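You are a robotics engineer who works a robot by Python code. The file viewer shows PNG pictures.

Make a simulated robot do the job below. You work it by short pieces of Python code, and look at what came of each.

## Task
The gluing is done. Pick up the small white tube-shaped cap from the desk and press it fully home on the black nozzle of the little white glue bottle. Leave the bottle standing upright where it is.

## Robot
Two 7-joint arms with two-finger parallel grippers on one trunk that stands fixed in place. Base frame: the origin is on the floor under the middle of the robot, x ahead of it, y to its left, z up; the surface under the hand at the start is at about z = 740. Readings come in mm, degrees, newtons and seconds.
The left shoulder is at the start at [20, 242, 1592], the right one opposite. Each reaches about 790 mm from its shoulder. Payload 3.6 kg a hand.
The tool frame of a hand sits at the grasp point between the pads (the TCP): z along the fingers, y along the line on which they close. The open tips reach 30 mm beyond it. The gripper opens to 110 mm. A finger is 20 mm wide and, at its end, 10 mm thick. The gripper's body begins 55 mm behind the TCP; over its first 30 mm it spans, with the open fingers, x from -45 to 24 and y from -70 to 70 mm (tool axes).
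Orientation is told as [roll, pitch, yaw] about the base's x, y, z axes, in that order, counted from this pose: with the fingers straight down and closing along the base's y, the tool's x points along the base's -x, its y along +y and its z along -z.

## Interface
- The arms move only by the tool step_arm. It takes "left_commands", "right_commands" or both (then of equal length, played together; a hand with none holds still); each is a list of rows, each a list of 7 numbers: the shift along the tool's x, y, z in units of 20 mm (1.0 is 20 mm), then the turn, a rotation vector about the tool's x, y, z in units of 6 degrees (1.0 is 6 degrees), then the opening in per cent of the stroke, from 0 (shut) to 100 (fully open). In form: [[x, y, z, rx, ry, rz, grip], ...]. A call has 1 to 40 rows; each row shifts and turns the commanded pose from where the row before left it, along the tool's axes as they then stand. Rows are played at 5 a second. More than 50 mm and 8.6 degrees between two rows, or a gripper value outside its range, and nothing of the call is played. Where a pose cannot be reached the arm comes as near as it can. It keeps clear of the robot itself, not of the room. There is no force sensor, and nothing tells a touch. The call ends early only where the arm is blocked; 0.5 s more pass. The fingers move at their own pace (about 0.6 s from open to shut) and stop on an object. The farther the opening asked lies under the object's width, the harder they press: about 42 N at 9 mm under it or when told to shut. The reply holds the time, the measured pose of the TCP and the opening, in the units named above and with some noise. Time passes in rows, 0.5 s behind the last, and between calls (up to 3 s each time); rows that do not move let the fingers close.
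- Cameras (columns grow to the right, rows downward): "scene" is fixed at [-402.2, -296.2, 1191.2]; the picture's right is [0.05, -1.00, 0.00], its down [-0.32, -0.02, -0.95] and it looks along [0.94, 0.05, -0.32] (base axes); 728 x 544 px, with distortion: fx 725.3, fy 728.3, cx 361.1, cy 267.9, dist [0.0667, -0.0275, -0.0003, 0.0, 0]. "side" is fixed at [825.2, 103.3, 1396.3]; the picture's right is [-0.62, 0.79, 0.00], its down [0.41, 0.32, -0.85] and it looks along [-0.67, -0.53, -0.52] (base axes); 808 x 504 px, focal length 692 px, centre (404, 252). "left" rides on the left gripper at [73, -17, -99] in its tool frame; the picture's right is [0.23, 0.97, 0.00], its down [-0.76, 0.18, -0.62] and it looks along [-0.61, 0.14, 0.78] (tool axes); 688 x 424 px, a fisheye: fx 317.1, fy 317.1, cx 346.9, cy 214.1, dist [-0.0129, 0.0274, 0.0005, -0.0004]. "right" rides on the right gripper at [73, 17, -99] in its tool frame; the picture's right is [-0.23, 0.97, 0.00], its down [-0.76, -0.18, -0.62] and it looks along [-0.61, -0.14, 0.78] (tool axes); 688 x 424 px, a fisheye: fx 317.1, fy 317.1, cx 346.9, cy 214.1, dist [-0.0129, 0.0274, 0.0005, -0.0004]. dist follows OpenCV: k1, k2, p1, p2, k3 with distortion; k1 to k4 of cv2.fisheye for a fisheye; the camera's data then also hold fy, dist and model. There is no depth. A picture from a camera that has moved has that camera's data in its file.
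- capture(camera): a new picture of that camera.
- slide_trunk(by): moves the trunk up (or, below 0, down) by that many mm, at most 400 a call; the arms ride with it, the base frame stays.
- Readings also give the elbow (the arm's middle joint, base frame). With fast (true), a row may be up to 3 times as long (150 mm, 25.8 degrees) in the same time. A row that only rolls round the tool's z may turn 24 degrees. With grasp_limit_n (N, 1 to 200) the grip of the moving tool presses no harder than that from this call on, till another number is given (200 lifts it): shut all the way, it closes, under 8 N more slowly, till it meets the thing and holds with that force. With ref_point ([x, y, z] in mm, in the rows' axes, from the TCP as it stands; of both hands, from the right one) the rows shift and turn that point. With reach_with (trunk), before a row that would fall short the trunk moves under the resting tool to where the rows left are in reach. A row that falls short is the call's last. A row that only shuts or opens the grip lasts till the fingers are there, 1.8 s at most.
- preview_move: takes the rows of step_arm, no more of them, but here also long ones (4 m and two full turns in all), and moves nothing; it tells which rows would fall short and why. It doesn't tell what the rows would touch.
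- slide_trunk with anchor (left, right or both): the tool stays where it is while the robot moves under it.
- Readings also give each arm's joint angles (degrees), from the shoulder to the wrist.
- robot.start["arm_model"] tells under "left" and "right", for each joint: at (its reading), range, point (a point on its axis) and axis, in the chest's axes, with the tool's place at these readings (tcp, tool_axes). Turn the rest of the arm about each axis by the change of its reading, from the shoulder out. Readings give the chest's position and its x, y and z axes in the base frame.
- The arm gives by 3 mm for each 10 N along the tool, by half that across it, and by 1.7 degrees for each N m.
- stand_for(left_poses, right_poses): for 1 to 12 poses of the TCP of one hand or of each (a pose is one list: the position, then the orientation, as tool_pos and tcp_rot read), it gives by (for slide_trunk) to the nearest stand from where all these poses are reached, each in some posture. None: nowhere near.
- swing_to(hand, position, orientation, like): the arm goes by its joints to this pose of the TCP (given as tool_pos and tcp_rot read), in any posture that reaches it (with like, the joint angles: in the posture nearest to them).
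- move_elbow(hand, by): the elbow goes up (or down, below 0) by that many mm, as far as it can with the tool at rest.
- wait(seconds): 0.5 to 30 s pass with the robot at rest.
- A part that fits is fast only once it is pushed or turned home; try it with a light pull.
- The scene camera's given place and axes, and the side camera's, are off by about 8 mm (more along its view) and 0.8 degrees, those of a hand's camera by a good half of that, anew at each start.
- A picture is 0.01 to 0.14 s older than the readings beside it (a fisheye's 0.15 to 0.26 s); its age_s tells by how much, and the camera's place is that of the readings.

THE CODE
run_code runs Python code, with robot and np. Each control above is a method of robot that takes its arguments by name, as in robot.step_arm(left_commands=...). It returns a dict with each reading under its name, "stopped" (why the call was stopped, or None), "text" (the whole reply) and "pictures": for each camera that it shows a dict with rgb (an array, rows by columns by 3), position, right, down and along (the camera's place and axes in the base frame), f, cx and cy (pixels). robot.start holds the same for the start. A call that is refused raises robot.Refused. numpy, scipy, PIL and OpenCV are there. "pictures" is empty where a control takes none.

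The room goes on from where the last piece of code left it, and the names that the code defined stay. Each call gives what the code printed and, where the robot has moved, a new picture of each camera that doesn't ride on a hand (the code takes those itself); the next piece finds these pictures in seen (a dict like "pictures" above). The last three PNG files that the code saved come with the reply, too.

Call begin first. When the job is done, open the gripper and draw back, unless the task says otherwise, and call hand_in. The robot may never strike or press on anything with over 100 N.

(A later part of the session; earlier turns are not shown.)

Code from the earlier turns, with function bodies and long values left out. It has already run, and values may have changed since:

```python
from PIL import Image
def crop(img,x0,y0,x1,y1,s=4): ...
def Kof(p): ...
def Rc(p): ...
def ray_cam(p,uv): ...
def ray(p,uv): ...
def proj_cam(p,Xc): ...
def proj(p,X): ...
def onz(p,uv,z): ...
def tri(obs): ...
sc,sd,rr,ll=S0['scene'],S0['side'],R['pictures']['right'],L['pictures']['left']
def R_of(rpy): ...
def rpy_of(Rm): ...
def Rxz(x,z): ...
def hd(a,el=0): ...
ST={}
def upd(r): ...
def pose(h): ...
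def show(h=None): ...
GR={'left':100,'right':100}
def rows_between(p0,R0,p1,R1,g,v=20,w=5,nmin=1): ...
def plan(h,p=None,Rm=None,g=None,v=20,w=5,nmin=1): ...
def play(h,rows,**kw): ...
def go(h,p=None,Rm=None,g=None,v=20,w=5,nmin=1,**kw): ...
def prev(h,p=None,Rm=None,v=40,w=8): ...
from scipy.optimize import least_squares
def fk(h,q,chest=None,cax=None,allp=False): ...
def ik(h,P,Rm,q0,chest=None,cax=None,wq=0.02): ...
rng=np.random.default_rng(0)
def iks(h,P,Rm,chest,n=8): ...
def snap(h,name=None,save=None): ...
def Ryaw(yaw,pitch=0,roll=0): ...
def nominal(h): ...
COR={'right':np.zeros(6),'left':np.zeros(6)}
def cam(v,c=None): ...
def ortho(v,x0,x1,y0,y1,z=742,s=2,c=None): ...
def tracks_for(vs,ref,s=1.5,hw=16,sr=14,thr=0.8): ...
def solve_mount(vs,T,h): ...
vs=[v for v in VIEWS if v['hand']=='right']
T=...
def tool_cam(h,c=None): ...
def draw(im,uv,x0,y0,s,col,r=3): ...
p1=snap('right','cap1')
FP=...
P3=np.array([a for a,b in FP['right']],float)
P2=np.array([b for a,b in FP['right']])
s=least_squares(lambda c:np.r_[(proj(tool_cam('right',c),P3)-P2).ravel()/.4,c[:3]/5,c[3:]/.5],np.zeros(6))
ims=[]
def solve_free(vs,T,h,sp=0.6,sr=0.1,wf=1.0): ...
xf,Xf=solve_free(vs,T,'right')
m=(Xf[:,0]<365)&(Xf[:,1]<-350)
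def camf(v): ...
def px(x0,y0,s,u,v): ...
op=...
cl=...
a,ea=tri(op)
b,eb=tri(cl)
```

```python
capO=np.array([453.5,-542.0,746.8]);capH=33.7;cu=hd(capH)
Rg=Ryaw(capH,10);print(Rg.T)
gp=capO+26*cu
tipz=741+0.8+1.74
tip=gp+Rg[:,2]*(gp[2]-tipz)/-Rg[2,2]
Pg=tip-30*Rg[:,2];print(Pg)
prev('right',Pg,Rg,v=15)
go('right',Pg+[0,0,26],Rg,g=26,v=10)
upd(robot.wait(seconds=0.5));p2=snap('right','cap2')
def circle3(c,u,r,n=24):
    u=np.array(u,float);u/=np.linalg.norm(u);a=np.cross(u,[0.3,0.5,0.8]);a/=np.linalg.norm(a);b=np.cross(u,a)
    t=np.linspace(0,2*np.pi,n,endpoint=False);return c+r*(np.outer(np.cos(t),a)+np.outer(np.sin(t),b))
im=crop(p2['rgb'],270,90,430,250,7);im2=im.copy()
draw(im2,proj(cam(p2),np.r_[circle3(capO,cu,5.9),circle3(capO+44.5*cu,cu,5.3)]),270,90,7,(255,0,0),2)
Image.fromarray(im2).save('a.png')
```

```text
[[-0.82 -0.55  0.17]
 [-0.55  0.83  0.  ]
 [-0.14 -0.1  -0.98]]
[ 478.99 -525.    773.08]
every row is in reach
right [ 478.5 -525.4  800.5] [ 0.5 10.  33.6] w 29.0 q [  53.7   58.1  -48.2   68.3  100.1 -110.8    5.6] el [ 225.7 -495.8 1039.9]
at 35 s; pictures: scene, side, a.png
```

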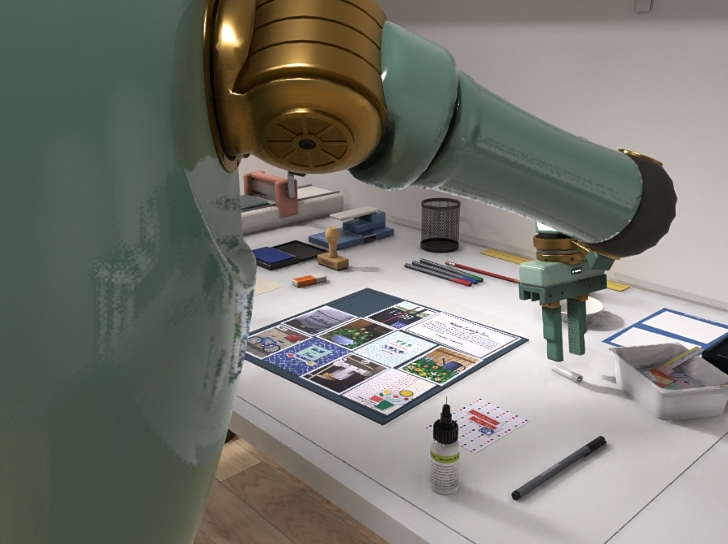

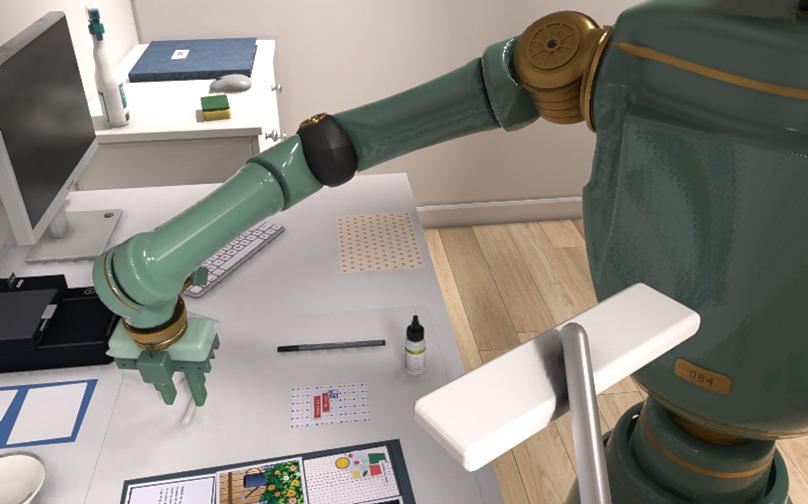

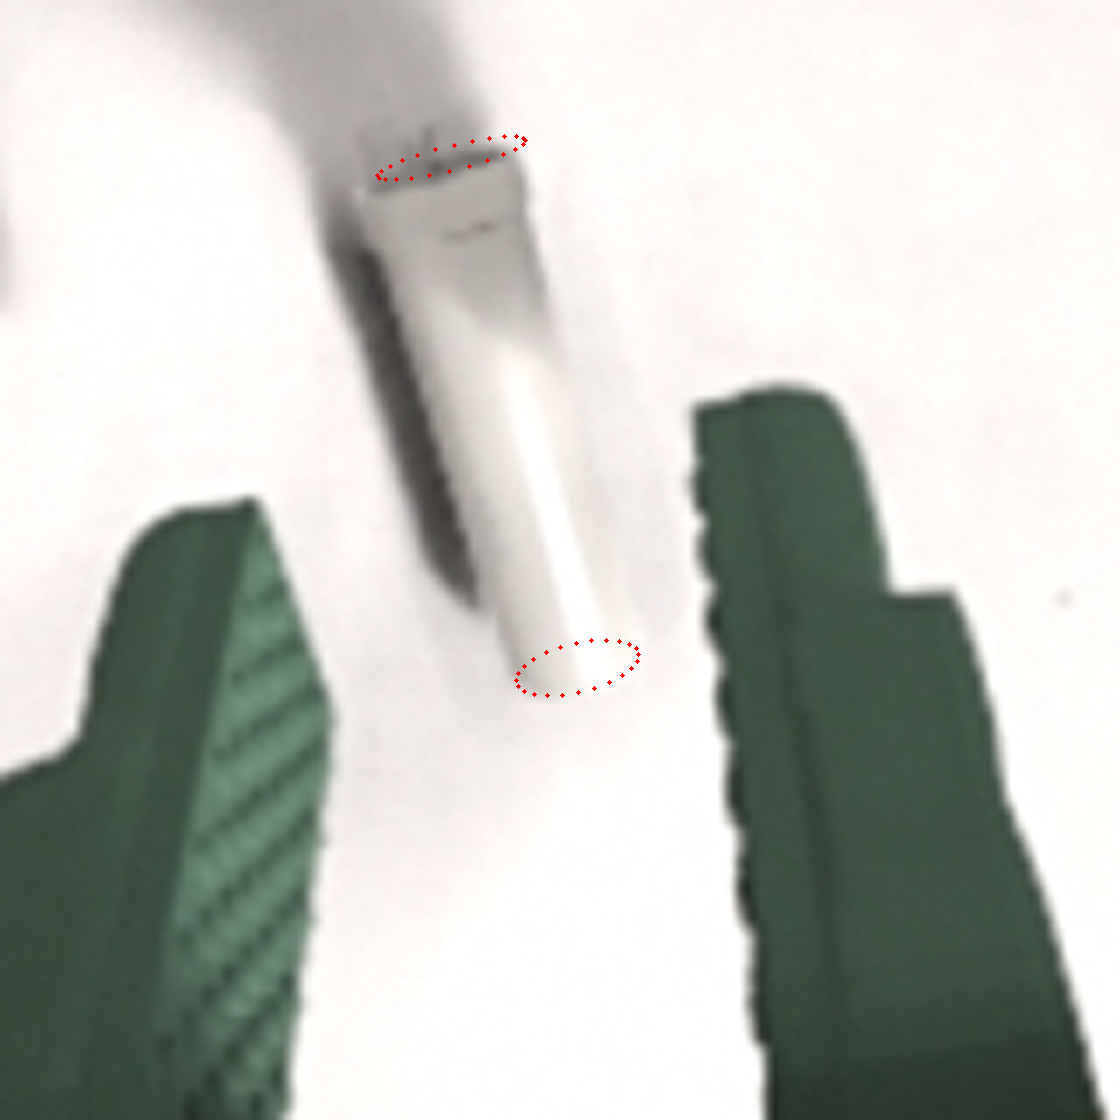

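```python
Pg=Pg+0.6*cu-0.4*Rg[:,1]
go('right',Pg+[0,0,4],Rg,v=5)
upd(robot.wait(seconds=0.5));p3=snap('right','cap3');show('right')
im2=crop(p3['rgb'],270,90,430,250,7)
draw(im2,proj(cam(p3),np.r_[circle3(capO,cu,5.9),circle3(capO+44.5*cu,cu,5.3)]),270,90,7,(255,0,0),2)
Image.fromarray(im2).save('a.png')
s1=robot.capture(camera='scene')['pictures']['scene'];s2=robot.capture(camera='side')['pictures']['side']
Image.fromarray(np.hstack([crop(s1['rgb'],525,325,605,405,8),crop(s2['rgb'],150,365,230,445,8)])).save('b.png');print(Pg)
```

```text
right [ 481.2 -525.3  776.8] [-0.3  9.9 33.9] w 29.0 q [  52.2   56.2  -48.2   65.6   96.2 -106.6    2.5] el [ 224.  -489.5 1027.6]
right [ 481.2 -525.2  776.9] [-0.4 10.  34. ] w 29.0 q [  52.2   56.2  -48.2   65.7   96.2 -106.6    2.6] el [ 224.  -489.5 1027.6]
[ 479.71 -525.    773.08]
at 36 s; pictures: scene, side, a.png, b.png
```

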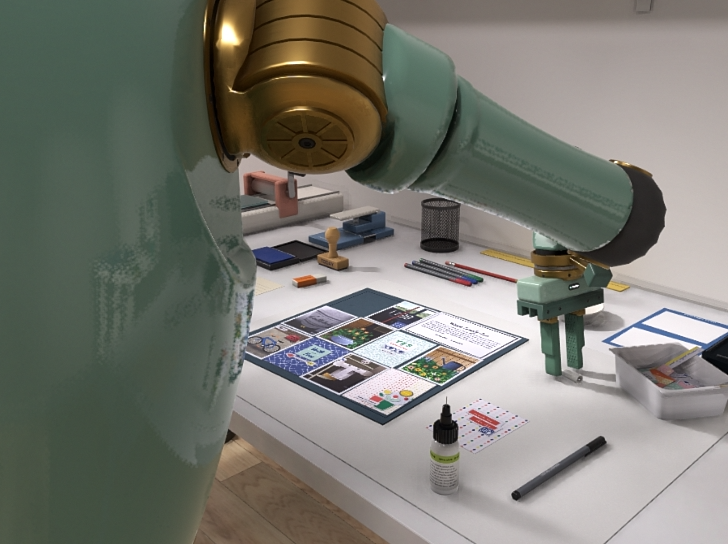

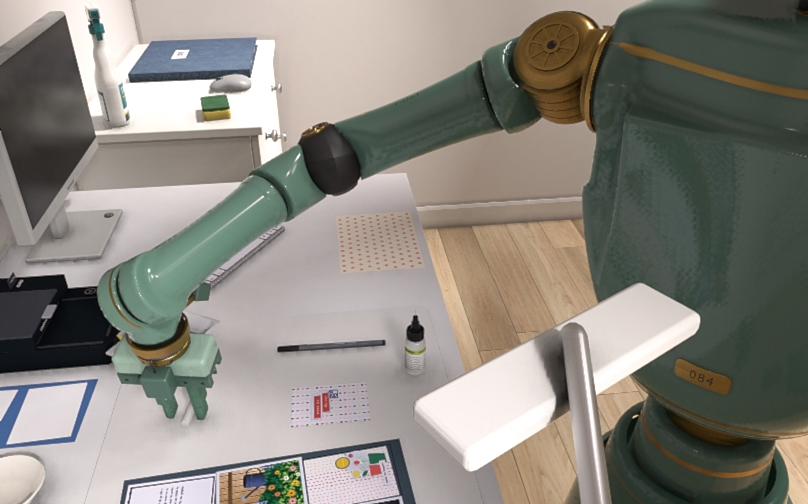

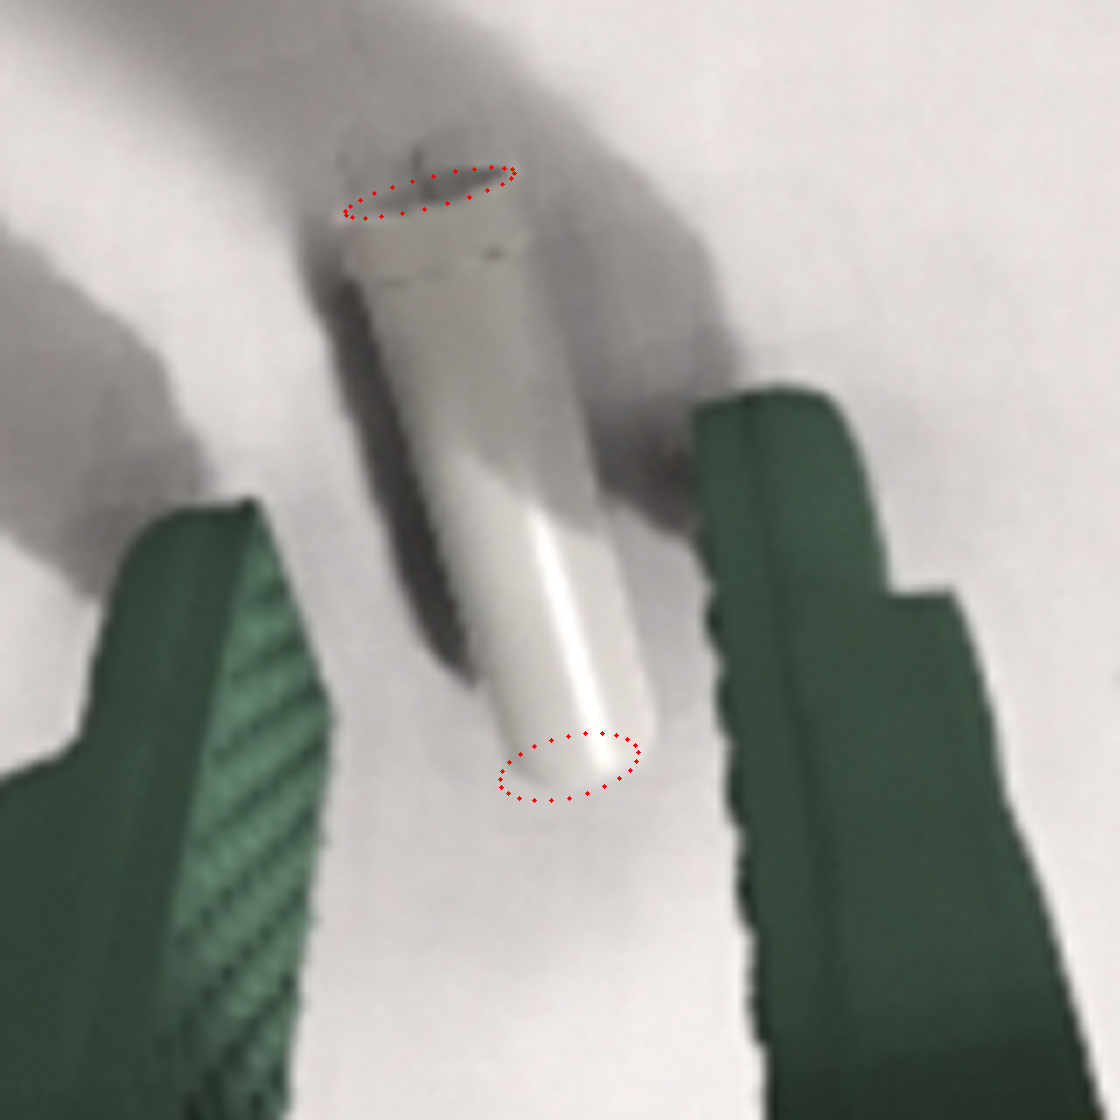

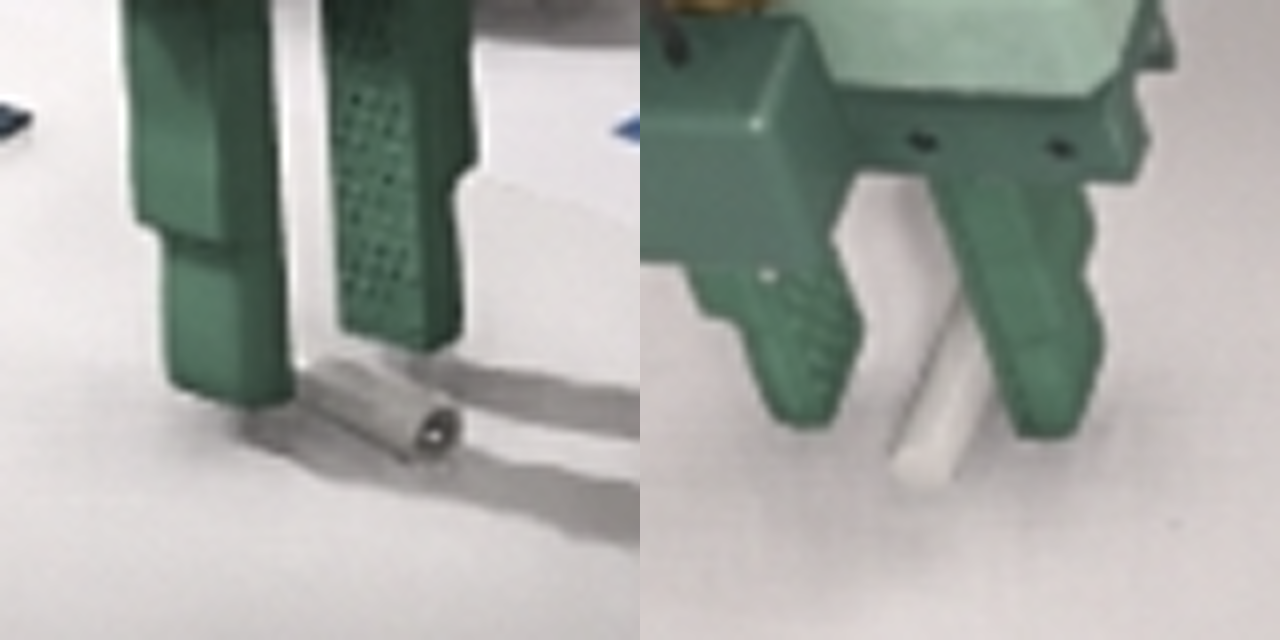

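```python
def shift(h,d,g=None,n=1,hold=1,**kw):
    p0,R0=pose(h);g=GR[h] if g is None else g
    rows=rows_between(p0,R0,p0+np.array(d,float),R0,g,20,5,n)+[[0,0,0,0,0,0,g]]*hold
    return play(h,rows,**kw)
P,Rm=pose('right')
for uv in (px(270,90,7,431,192),px(270,90,7,583,750)):
    X=onz(cam(p3),uv,746.6);print(X,Rm.T@(X-P))
ims=[];sims=[]
for dz in (-2,-1,-1):
    shift('right',[0,0,dz]);show('right');p=snap('right','creep')
    ims.append(crop(p['rgb'],280,100,410,220,4));sims.append(crop(robot.capture(camera='scene')['pictures']['scene']['rgb'],535,345,600,395,8))
Image.fromarray(np.vstack([np.hstack(ims),np.hstack(sims)])).save('a.png')
```

```text
[ 453.52 -541.87  746.6 ] [26.52  1.9  35.43]
[ 488.97 -516.76  746.6 ] [-16.26   2.85  27.88]
right [ 480.7 -524.3  775.7] [-0.3  9.8 33.9] w 29.0 q [  51.9   56.1  -48.2   65.7   95.9 -106.2    2.5] el [ 221.8 -486.7 1026.2]
right [ 480.5 -524.4  774.7] [-0.3  9.8 33.9] w 29.0 q [  51.9   56.   -48.2   65.4   95.8 -106.     2.2] el [ 225.1 -487.8 1025.3]
right [ 480.4 -525.4  772.9] [-0.3  9.8 33.9] w 29.0 q [  52.    55.9  -48.2   65.1   95.7 -105.9    2.1] el [ 226.8 -489.5 1025.7]
at 38 s; pictures: scene, side, a.png
```

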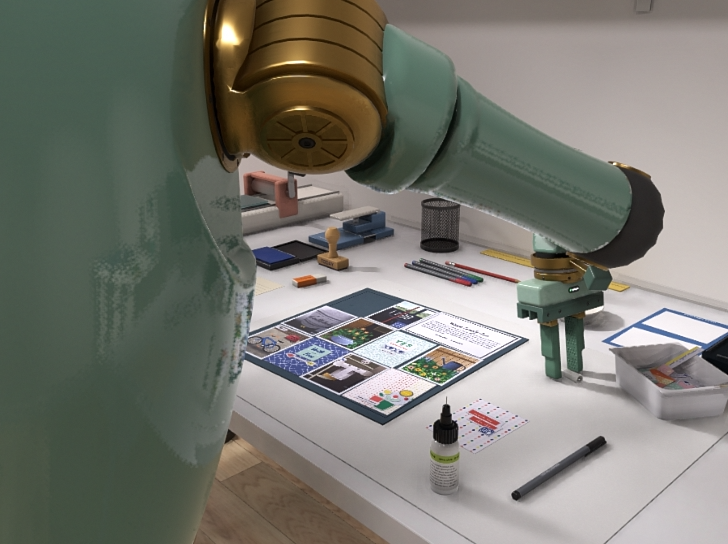

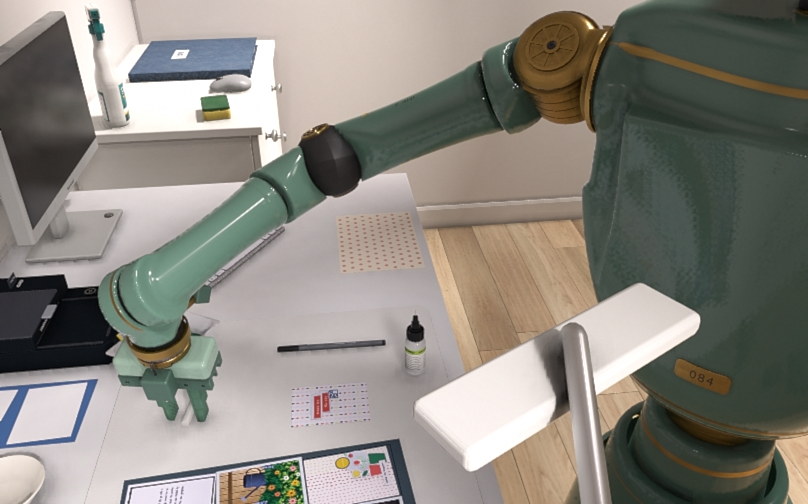

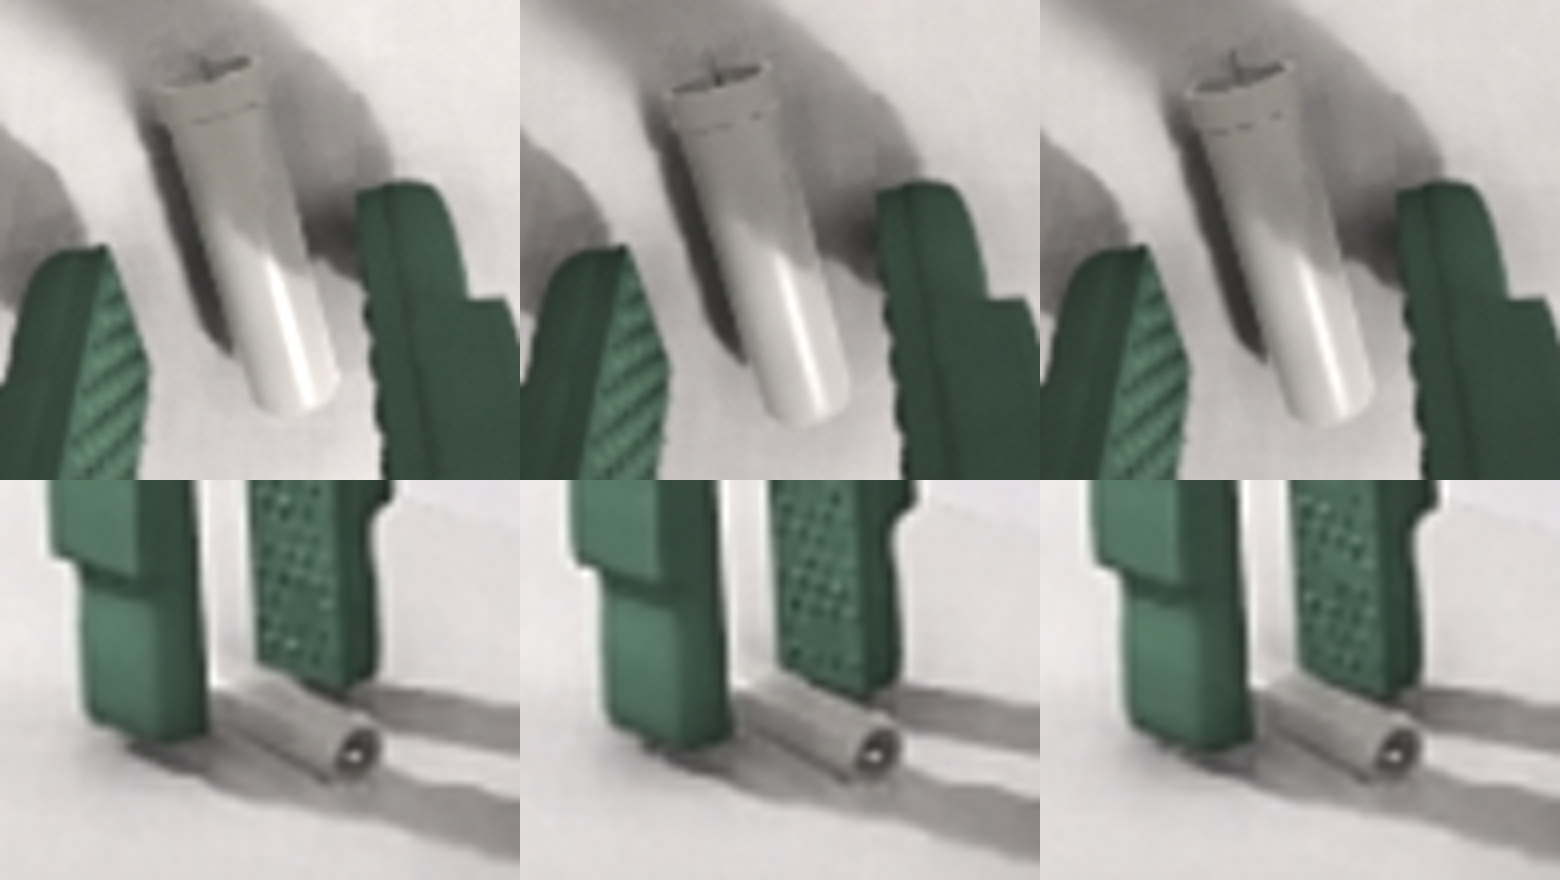

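```python
P,Rm=pose('right')
o=[]
for uv in (px(280,100,4,200,76),px(280,100,4,292,402)):
    X=onz(cam(p),uv,746.6);o.append(Rm.T@(X-P));print(X,o[-1])
dy=np.mean([a[1] for a in o])+0.2
shift('right',Rm[:,1]*dy+[0,0,-0.5],hold=2);show('right');pa=snap('right','pre')
r=play('right',[[0,0,0,0,0,0,0]]*8,grasp_limit_n=25);show('right')
pb=snap('right','grasp')
Image.fromarray(np.hstack([crop(q['rgb'],280,100,410,230,6) for q in(pa,pb)])).save('a.png')
Image.fromarray(crop(robot.capture(camera='scene')['pictures']['scene']['rgb'],525,335,605,395,10)).save('b.png')
```

```text
[ 455.89 -542.15  746.6 ] [24.77 -0.07 30.97]
[ 491.56 -516.63  746.6 ] [-18.42   1.18  23.5 ]
right [ 480.8 -523.7  772.5] [-0.3  9.7 33.9] w 29.0 q [  51.7   55.9  -48.2   65.4   95.6 -105.7    2.2] el [ 223.5 -486.1 1026.2]
right [ 481.1 -523.9  772.4] [-0.2  9.8 33.9] w 11.1 q [  51.9   55.7  -48.2   64.9   95.7 -105.9    2.1] el [ 227.4 -486.9 1023.6]
at 41 s; pictures: scene, side, a.png, b.png
```

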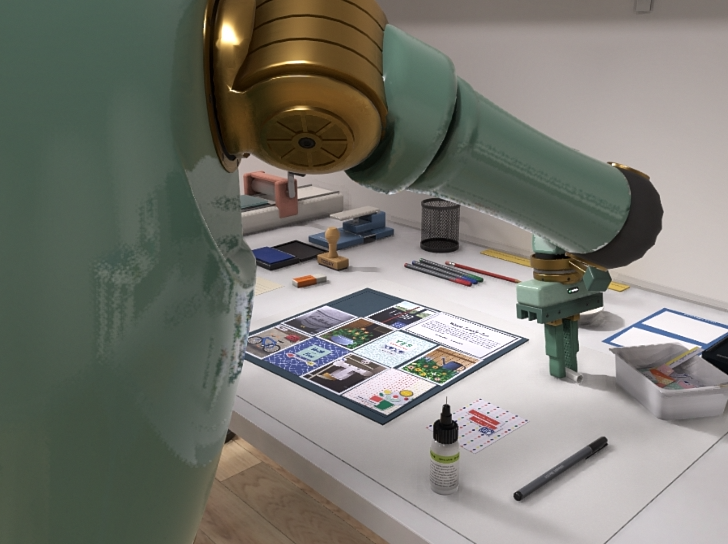

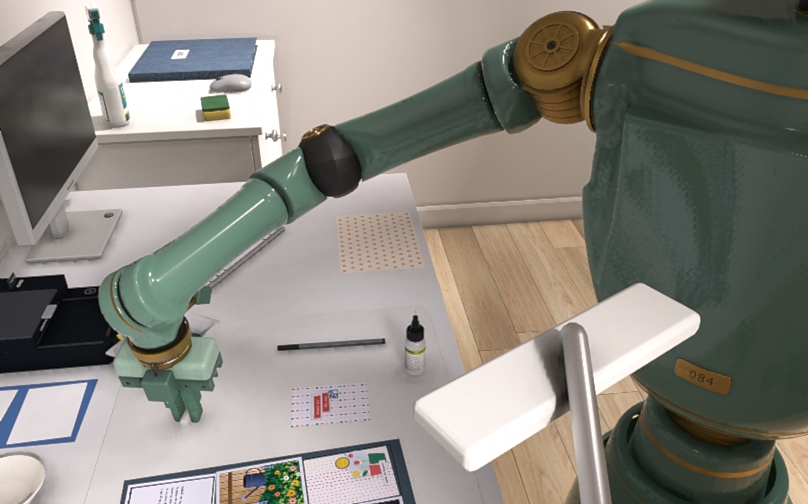

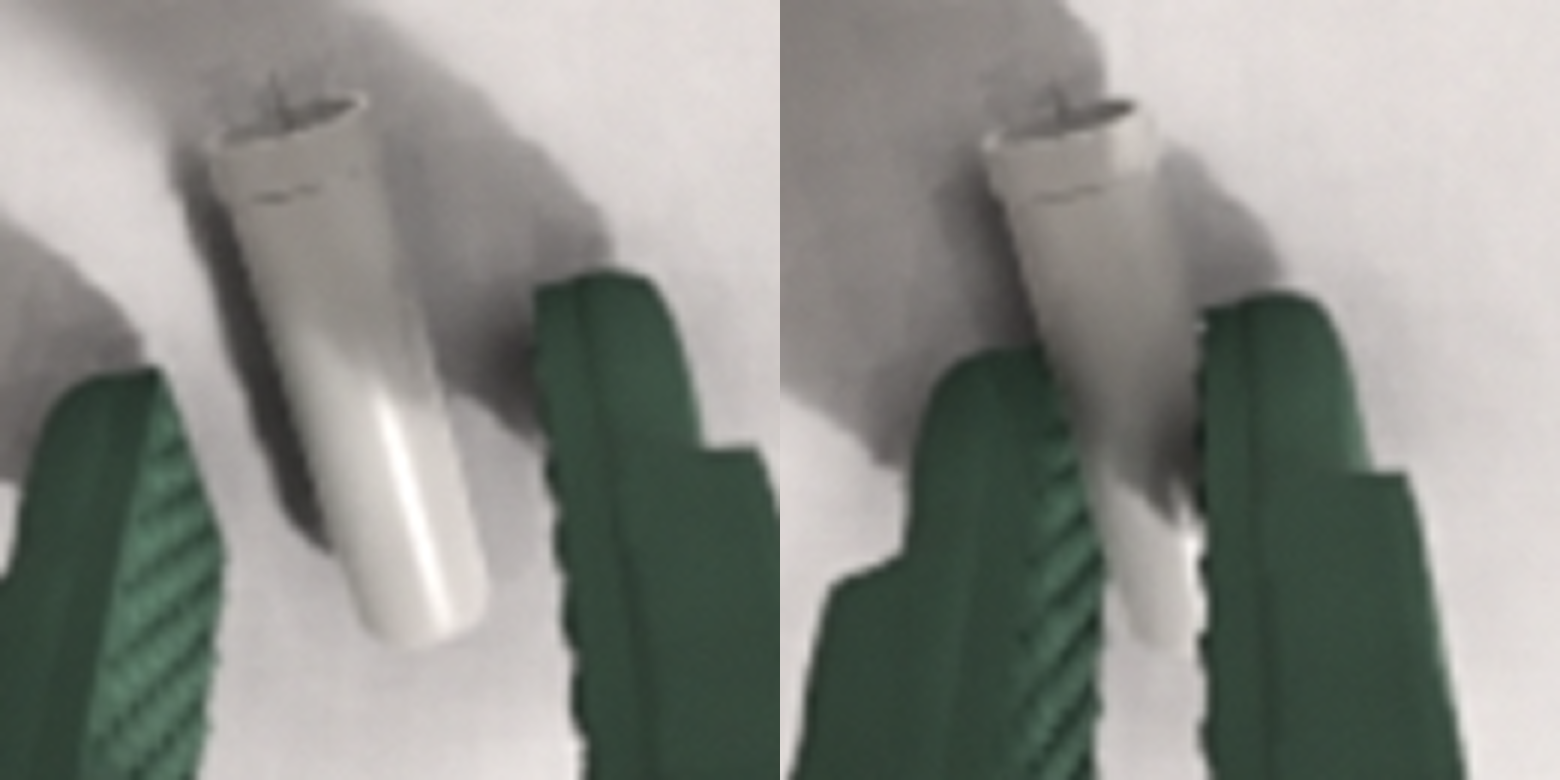

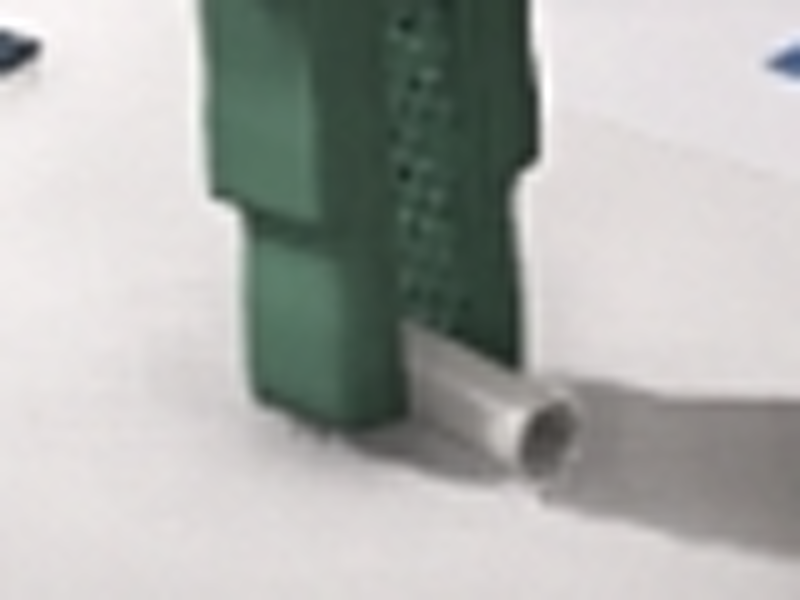

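```python
shift('right',[0,0,10],n=4);shift('right',[-10,10,100],n=7,hold=2);show('right')
pc=snap('right','lifted')
Image.fromarray(np.hstack([crop(q['rgb'],280,100,410,230,6) for q in(pb,pc)])).save('a.png')
```

```text
right [ 470.6 -514.3  883. ] [-0.2  9.9 33.9] w 11.1 q [  59.6   65.4  -49.    81.1  113.1 -124.    18.7] el [ 208.  -514.3 1074.8]
at 44 s; pictures: scene, side, a.png
```

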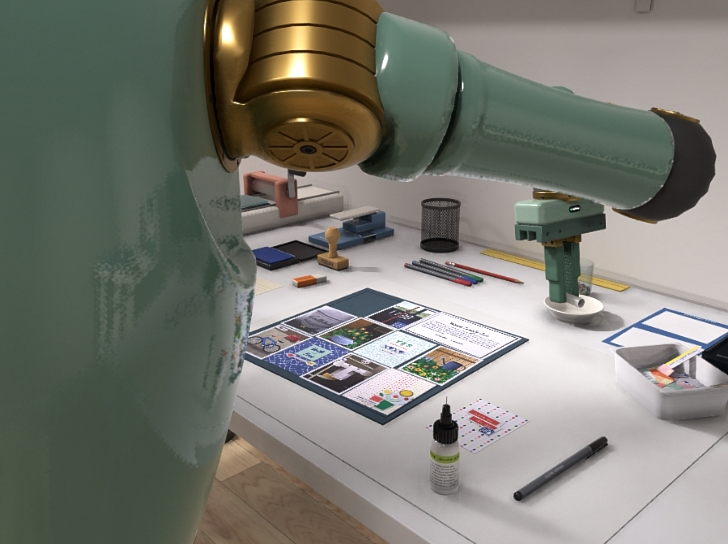

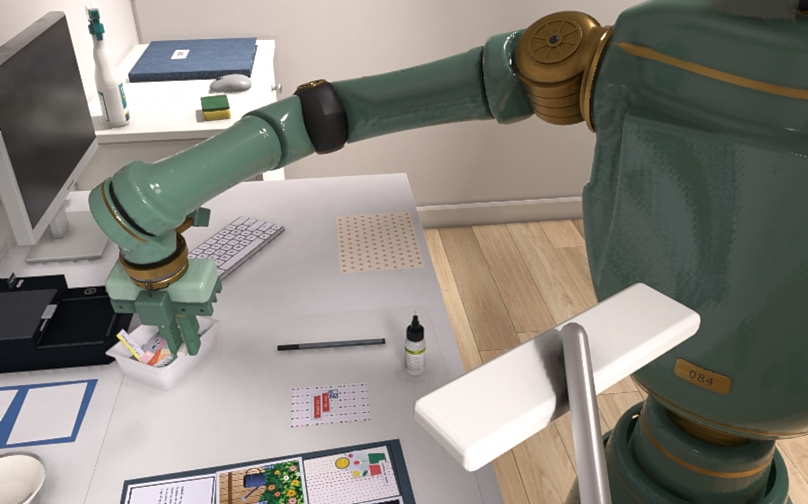

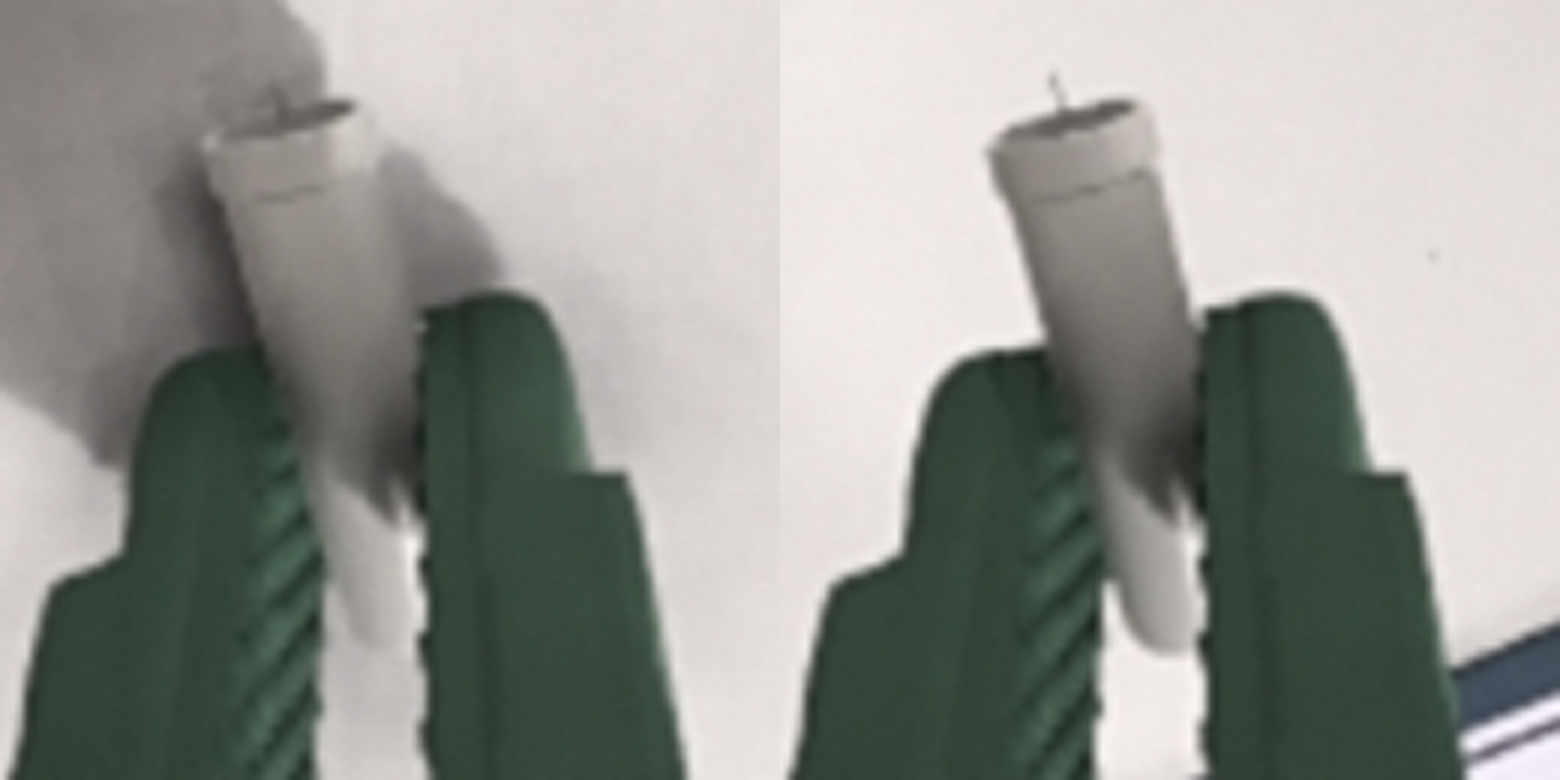

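```python
Nn=np.array([222,-349,846.])
r=upd(robot.slide_trunk(by=50));show()
def Rins(a,e=10): return Rxz([0,0,-1],hd(a,-e))
for a in (30,45):
    Rm=Rins(a);P=Nn+[0,0,30]-27*Rm[:,2];print('a',a,P,rpy_of(Rm))
    print(robot.stand_for(right_poses=[list(P)+list(rpy_of(Rm)),list(P-[0,0,40])+list(rpy_of(Rm))])['text'])
    for i in range(8):
        q0=np.array([rng.uniform(-40,20),rng.uniform(40,80),rng.uniform(-70,0),100,rng.uniform(-60,100),rng.choice([-70,70]),rng.uniform(-100,100)])
        q,e=ik('right',P,Rm,q0)
        if e<1: print(q,fk('right',q,allp=True)[2][3])
for a in (-75,-85,-95):
    Rm=Rxz(hd(a-90),hd(a,-8));P=Nn-60*Rm[:,0]-20*Rm[:,2]-[0,0,10];print('left',a,P,rpy_of(Rm))
    print(robot.stand_for(left_poses=[list(P)+list(rpy_of(Rm))])['text'])
    for i in range(6):
        q0=np.array([rng.uniform(0,60),rng.uniform(-10,40),rng.uniform(-90,-30),70,rng.uniform(-100,100),rng.choice([-70,70]),rng.uniform(-100,100)])
        q,e=ik('left',P,Rm,q0)
        if e<1: print(q,fk('left',q,allp=True)[2][3])
```

```text
left [310.2 190.2 819.7] [ -0.3 -39.9   0. ] w 109.9 q [-28.6   2.8 -13.1 136.9   6.9 -72.9  32.5] el [-92.4 249.8 940.4]
right [ 471.7 -513.9  931.1] [-0.7  9.9 33.7] w 11.1 q [  62.2   63.3  -54.5   76.9  111.9 -122.    16.7] el [ 208.3 -506.6 1124.5]
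chest [46.9, 0.4, 1209.5] [-322.0, 441.0] t 45.4
a 30 [ 198.97 -362.29  880.69] [ -0. -80.  30.]
by: 0.0
[-46.42  91.78 -42.89 116.7   39.76  88.55 -52.53] [  70.83 -553.44 1183.91]
[-22.47  91.32 -66.28 116.7   39.6   87.56 -51.77] [  66.86 -553.51 1184.38]
[-19.68  91.29 -69.03 116.7   39.58  87.48 -51.72] [  66.5  -553.51 1184.4 ]
[-25.2   91.35 -63.6  116.7   39.62  87.64 -51.83] [  67.22 -553.51 1184.36]
[-43.3   91.68 -45.92 116.69  39.73  88.38 -52.39] [  70.15 -553.46 1183.99]
[-34.79  91.49 -54.21 116.69  39.66  88.   -52.1 ] [  68.6  -553.49 1184.17]
[-64.    28.09  26.19 116.72 -35.92  51.07  35.46] [-180.25 -399.26 1096.43]
a 45 [ 203.2  -367.8   880.69] [ -0. -80.  45.]
by: 0.0
[-46.35  95.99 -39.37 110.19  28.07  85.56 -40.27] [  91.19 -553.21 1197.36]
[-20.32  94.12 -63.04 110.19  26.62  82.45 -37.04] [  76.49 -554.04 1197.9 ]
[-15.58  93.97 -67.47 110.2   26.42  82.06 -36.63] [  74.64 -554.1  1197.93]
[-33.59  94.79 -50.76 110.19  27.25  83.74 -38.41] [  82.68 -553.78 1197.75]
[-16.48  94.   -66.63 110.19  26.45  82.14 -36.71] [  74.97 -554.09 1197.91]
[-32.39  94.72 -51.86 110.19  27.19  83.6  -38.27] [  82.04 -553.81 1197.78]
[-12.63  93.89 -70.25 110.19  26.29  81.84 -36.38] [  73.53 -554.13 1197.92]
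left -75 [ 274.83 -314.34  838.78] [-82.   0.  15.]
by: None
[  6.12 -21.   -53.84  67.23  74.79 -20.79  10.13] [ 77.46 108.68 924.06]
[  33.93  -12.67  -92.03   67.13  -67.7   -13.98 -165.97] [198.76 145.57 940.19]
[  21.62  -13.97  -75.52   67.17 -162.      2.67  -98.97] [146.34 139.73 922.16]
[  58.69  -21.   -126.16   67.18  -45.99  -43.2  -130.2 ] [ 276.51  108.61 1017.04]
[  19.72  -14.5   -72.95   67.15 -130.94    4.04 -133.7 ] [137.89 137.38 920.77]
[ 21.28 -14.05 -75.11  67.21  25.06  -2.85  76.21] [144.81 139.36 921.86]
left -85 [ 280.05 -324.04  838.78] [-82.   0.   5.]
by: 0.0
[  44.23  -15.33 -100.25   60.75   61.09   10.95   65.18] [238.26 132.27 969.44]
[  45.69  -15.62 -102.45   60.72   66.44   12.61   61.45] [243.09 131.01 973.6 ]
[  44.06  -15.31 -100.     60.7    59.99   10.79   66.08] [237.66 132.35 968.97]
[  59.06  -21.   -123.3    60.68  -73.89  -29.76 -112.49] [ 278.23  107.84 1019.51]
[ 39.65 -14.81 -93.43  60.72  29.88   6.77  90.88] [222.1  134.57 957.55]
[ 38.87 -14.78 -92.28  60.69  21.28   6.38  98.39] [219.21 134.7  955.72]
left -95 [ 283.5  -334.5   838.78] [-82.   0.  -5.]
by: -100.0
[  47.3   -19.73 -100.11   49.98   -3.77   20.34  126.79] [244.81 110.07 986.17]
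[ 32.04 -20.67 -72.49  50.   122.99 -30.26  -4.35] [192.16 106.32 954.5 ]
[ 43.48 -19.32 -93.21  49.97 -24.02  21.05 139.24] [232.96 111.75 976.15]
[  52.68  -21.   -109.92   50.16 -145.05  -21.94  -59.95] [ 259.58  105.02 1002.24]
[ 30.96 -21.   -70.49  50.01 120.03 -31.47  -2.98] [188.01 104.99 953.19]
at 45 s; pictures: scene, side
```

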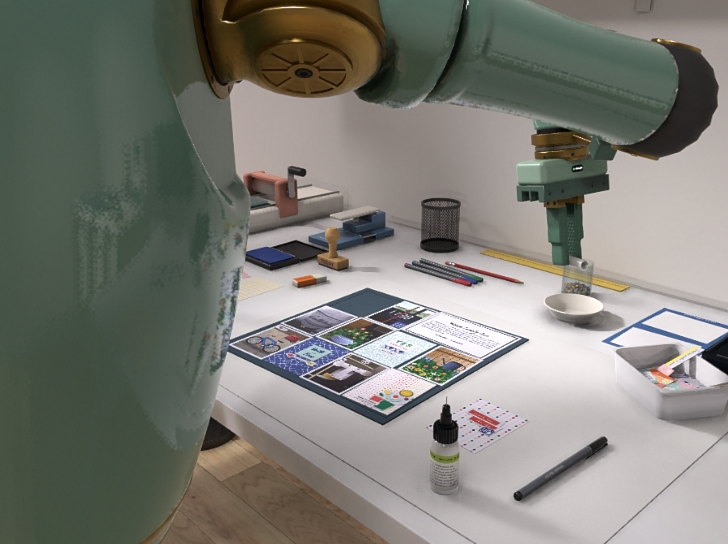

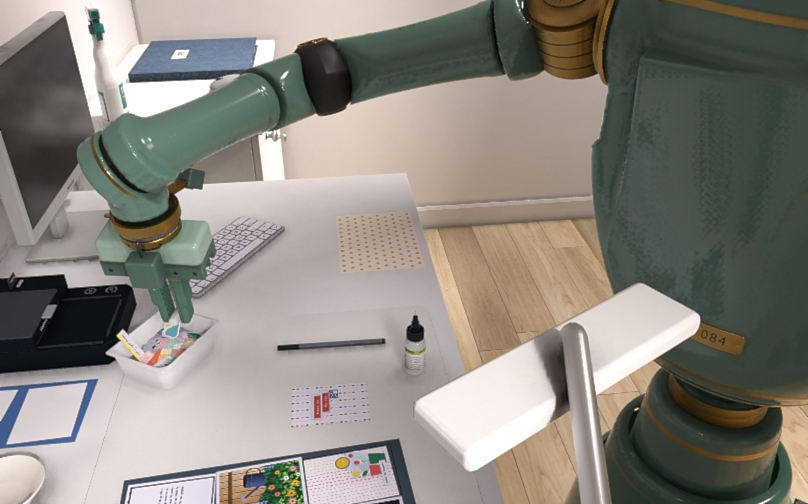

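```python
def sim(h,q1,q0=None,n=10):
    q0=np.array(ST[h+'_joint angles'] if q0 is None else q0)
    for t in np.linspace(0,1,n+1):
        q=q0+(q1-q0)*t;P,Rm,pts=fk(h,q,allp=True)
        print(round(t,1),'tip',(P+30*Rm[:,2]).round(),'cam',(P+Rm@[90,17 if h=='right' else -17,-110]).round(),'z',Rm[:,2],'wr',pts[5].round(),'el',pts[3].round())
Pm=np.array([330,-480,960.]);Rmm=Rins(25)
for q0 in ([0,80,-60,110,50,80,-50],[20,70,-60,110,90,-60,0]):
    q1,e=ik('right',Pm,Rmm,np.array(q0,float));print(q1,e)
    if e<1: sim('right',q1)
prev('right',Pm,Rmm)
```

```text
[ -5.91 108.18 -63.07 109.38  49.91  80.22 -20.38] 0.00768654249080259
0.0 tip [ 467. -516.  902.] cam [ 403. -536. 1056.] z [-0.14 -0.11 -0.98] wr [ 497. -493. 1119.] el [ 208. -509. 1128.]
0.1 tip [ 462. -516.  862.] cam [ 378. -536. 1005.] z [-0.03 -0.04 -1.  ] wr [ 467. -506. 1082.] el [ 182. -521. 1126.]
0.2 tip [ 460. -521.  831.] cam [ 355. -539.  960.] z [ 0.11 -0.01 -0.99] wr [ 435. -518. 1050.] el [ 156. -531. 1129.]
0.3 tip [ 459. -529.  812.] cam [ 334. -545.  923.] z [ 0.27  0.   -0.96] wr [ 399. -529. 1024.] el [ 133. -539. 1137.]
0.4 tip [ 456. -534.  804.] cam [ 315. -552.  893.] z [ 0.42  0.02 -0.91] wr [ 363. -538. 1004.] el [ 113. -546. 1151.]
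0.5 tip [ 450. -535.  808.] cam [ 297. -557.  872.] z [ 0.57  0.05 -0.82] wr [ 326. -545.  989.] el [  98. -550. 1168.]
0.6 tip [ 440. -528.  822.] cam [ 280. -559.  859.] z [ 0.69  0.11 -0.72] wr [ 289. -551.  980.] el [  87. -553. 1187.]
0.7 tip [ 425. -514.  846.] cam [ 263. -556.  856.] z [ 0.78  0.19 -0.6 ] wr [ 253. -555.  977.] el [  81. -554. 1209.]
0.8 tip [ 405. -497.  877.] cam [ 246. -548.  860.] z [ 0.84  0.28 -0.46] wr [ 220. -558.  978.] el [  80. -553. 1232.]
0.9 tip [ 381. -480.  914.] cam [ 229. -534.  872.] z [ 0.88  0.36 -0.32] wr [ 188. -559.  984.] el [  85. -550. 1254.]
1.0 tip [ 357. -468.  955.] cam [ 210. -517.  890.] z [ 0.89  0.42 -0.17] wr [ 160. -559.  993.] el [  96. -546. 1275.]
[ 31.59 105.53 -90.4  109.39  44.66  66.72 -10.74] 0.03366201962220793
0.0 tip [ 467. -516.  902.] cam [ 403. -536. 1056.] z [-0.14 -0.11 -0.98] wr [ 497. -493. 1119.] el [ 208. -509. 1128.]
0.1 tip [ 470. -518.  874.] cam [ 385. -535. 1017.] z [-0.02 -0.08 -1.  ] wr [ 474. -501. 1093.] el [ 188. -520. 1131.]
0.2 tip [ 476. -524.  851.] cam [ 370. -537.  980.] z [ 0.12 -0.06 -0.99] wr [ 448. -510. 1069.] el [ 167. -529. 1137.]
0.3 tip [ 480. -530.  836.] cam [ 355. -542.  946.] z [ 0.28 -0.05 -0.96] wr [ 419. -519. 1047.] el [ 147. -537. 1145.]
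0.4 tip [ 481. -533.  828.] cam [ 340. -548.  917.] z [ 0.43 -0.03 -0.9 ] wr [ 387. -527. 1027.] el [ 128. -544. 1155.]
0.5 tip [ 477. -531.  829.] cam [ 325. -553.  894.] z [ 0.57  0.02 -0.82] wr [ 353. -535. 1011.] el [ 110. -549. 1168.]
0.6 tip [ 467. -523.  839.] cam [ 307. -555.  878.] z [ 0.68  0.09 -0.72] wr [ 316. -542.  998.] el [  93. -552. 1183.]
0.7 tip [ 449. -510.  856.] cam [ 287. -552.  869.] z [ 0.77  0.18 -0.61] wr [ 278. -549.  990.] el [  78. -554. 1199.]
0.8 tip [ 423. -494.  882.] cam [ 264. -544.  868.] z [ 0.84  0.27 -0.48] wr [ 239. -554.  986.] el [  64. -554. 1217.]
0.9 tip [ 392. -478.  915.] cam [ 238. -532.  875.] z [ 0.87  0.36 -0.33] wr [ 200. -557.  987.] el [  53. -553. 1237.]
1.0 tip [ 357. -468.  955.] cam [ 210. -517.  890.] z [ 0.89  0.42 -0.17] wr [ 160. -559.  993.] el [  44. -549. 1258.]
every row is in reach
at 45 s; pictures: scene, side
```

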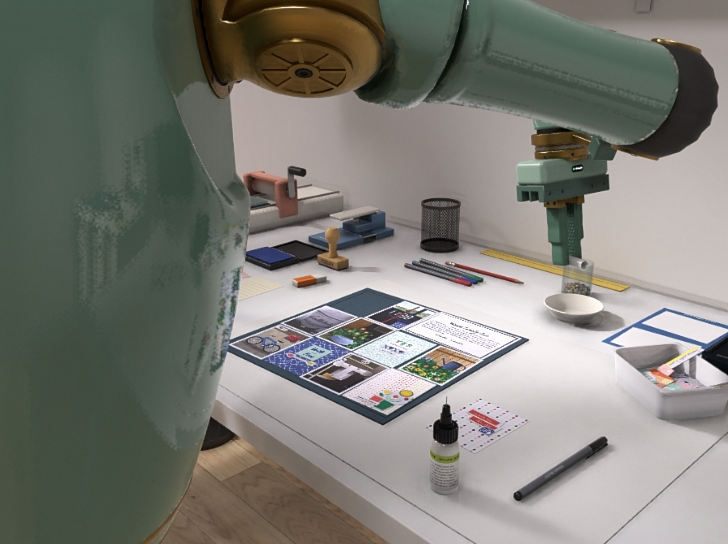

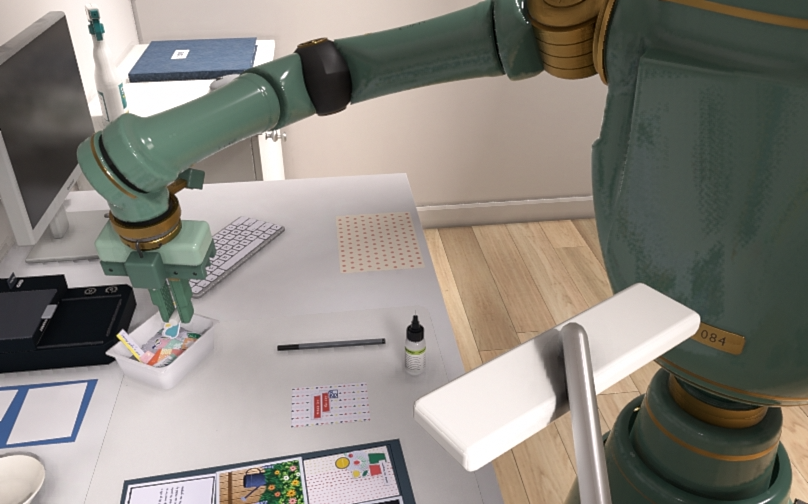

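```python
rows=plan('right',Pm,Rmm,v=15,w=4);n=len(rows);print(n)
for k in range(0,n,6):
    r=play('right',rows[k:k+6]);show('right')
    if r['stopped'] or 'reach' in r['text']: print(r['text']);break
pd_=snap('right','turned')
Image.fromarray(crop(pd_['rgb'],0,0,688,424,2)).save('a.png')
```

```text
23
right [ 433.8 -505.3  939.4] [ -1.8 -13.8  32. ] w 11.1 q [ 42.8  85.2 -46.8  97.8 110.1 -77.9   0.6] el [ 109.4 -555.8 1182.1]
right [ 397.4 -496.1  947.5] [ -2.3 -36.8  30.4] w 11.1 q [ 40.5 103.7 -64.6 109.1 126.3 -28.5 -36.1] el [  48.4 -553.1 1255.7]
right [ 362.1 -487.7  955.1] [ -2.3 -60.4  28.7] w 11.0 q [  97.2  114.1 -120.9  112.1  165.   -25.2  -88.5] el [ -41.2 -535.3 1196.2]
right [ 328.8 -479.   962.4] [  2.1 -79.8  22.6] w 11.0 q [ 127.1  135.1 -137.9  110.2  165.   -42.2  -90.4] el [-102.1 -477.8 1084.1]
at 52 s; pictures: scene, side, a.png
```

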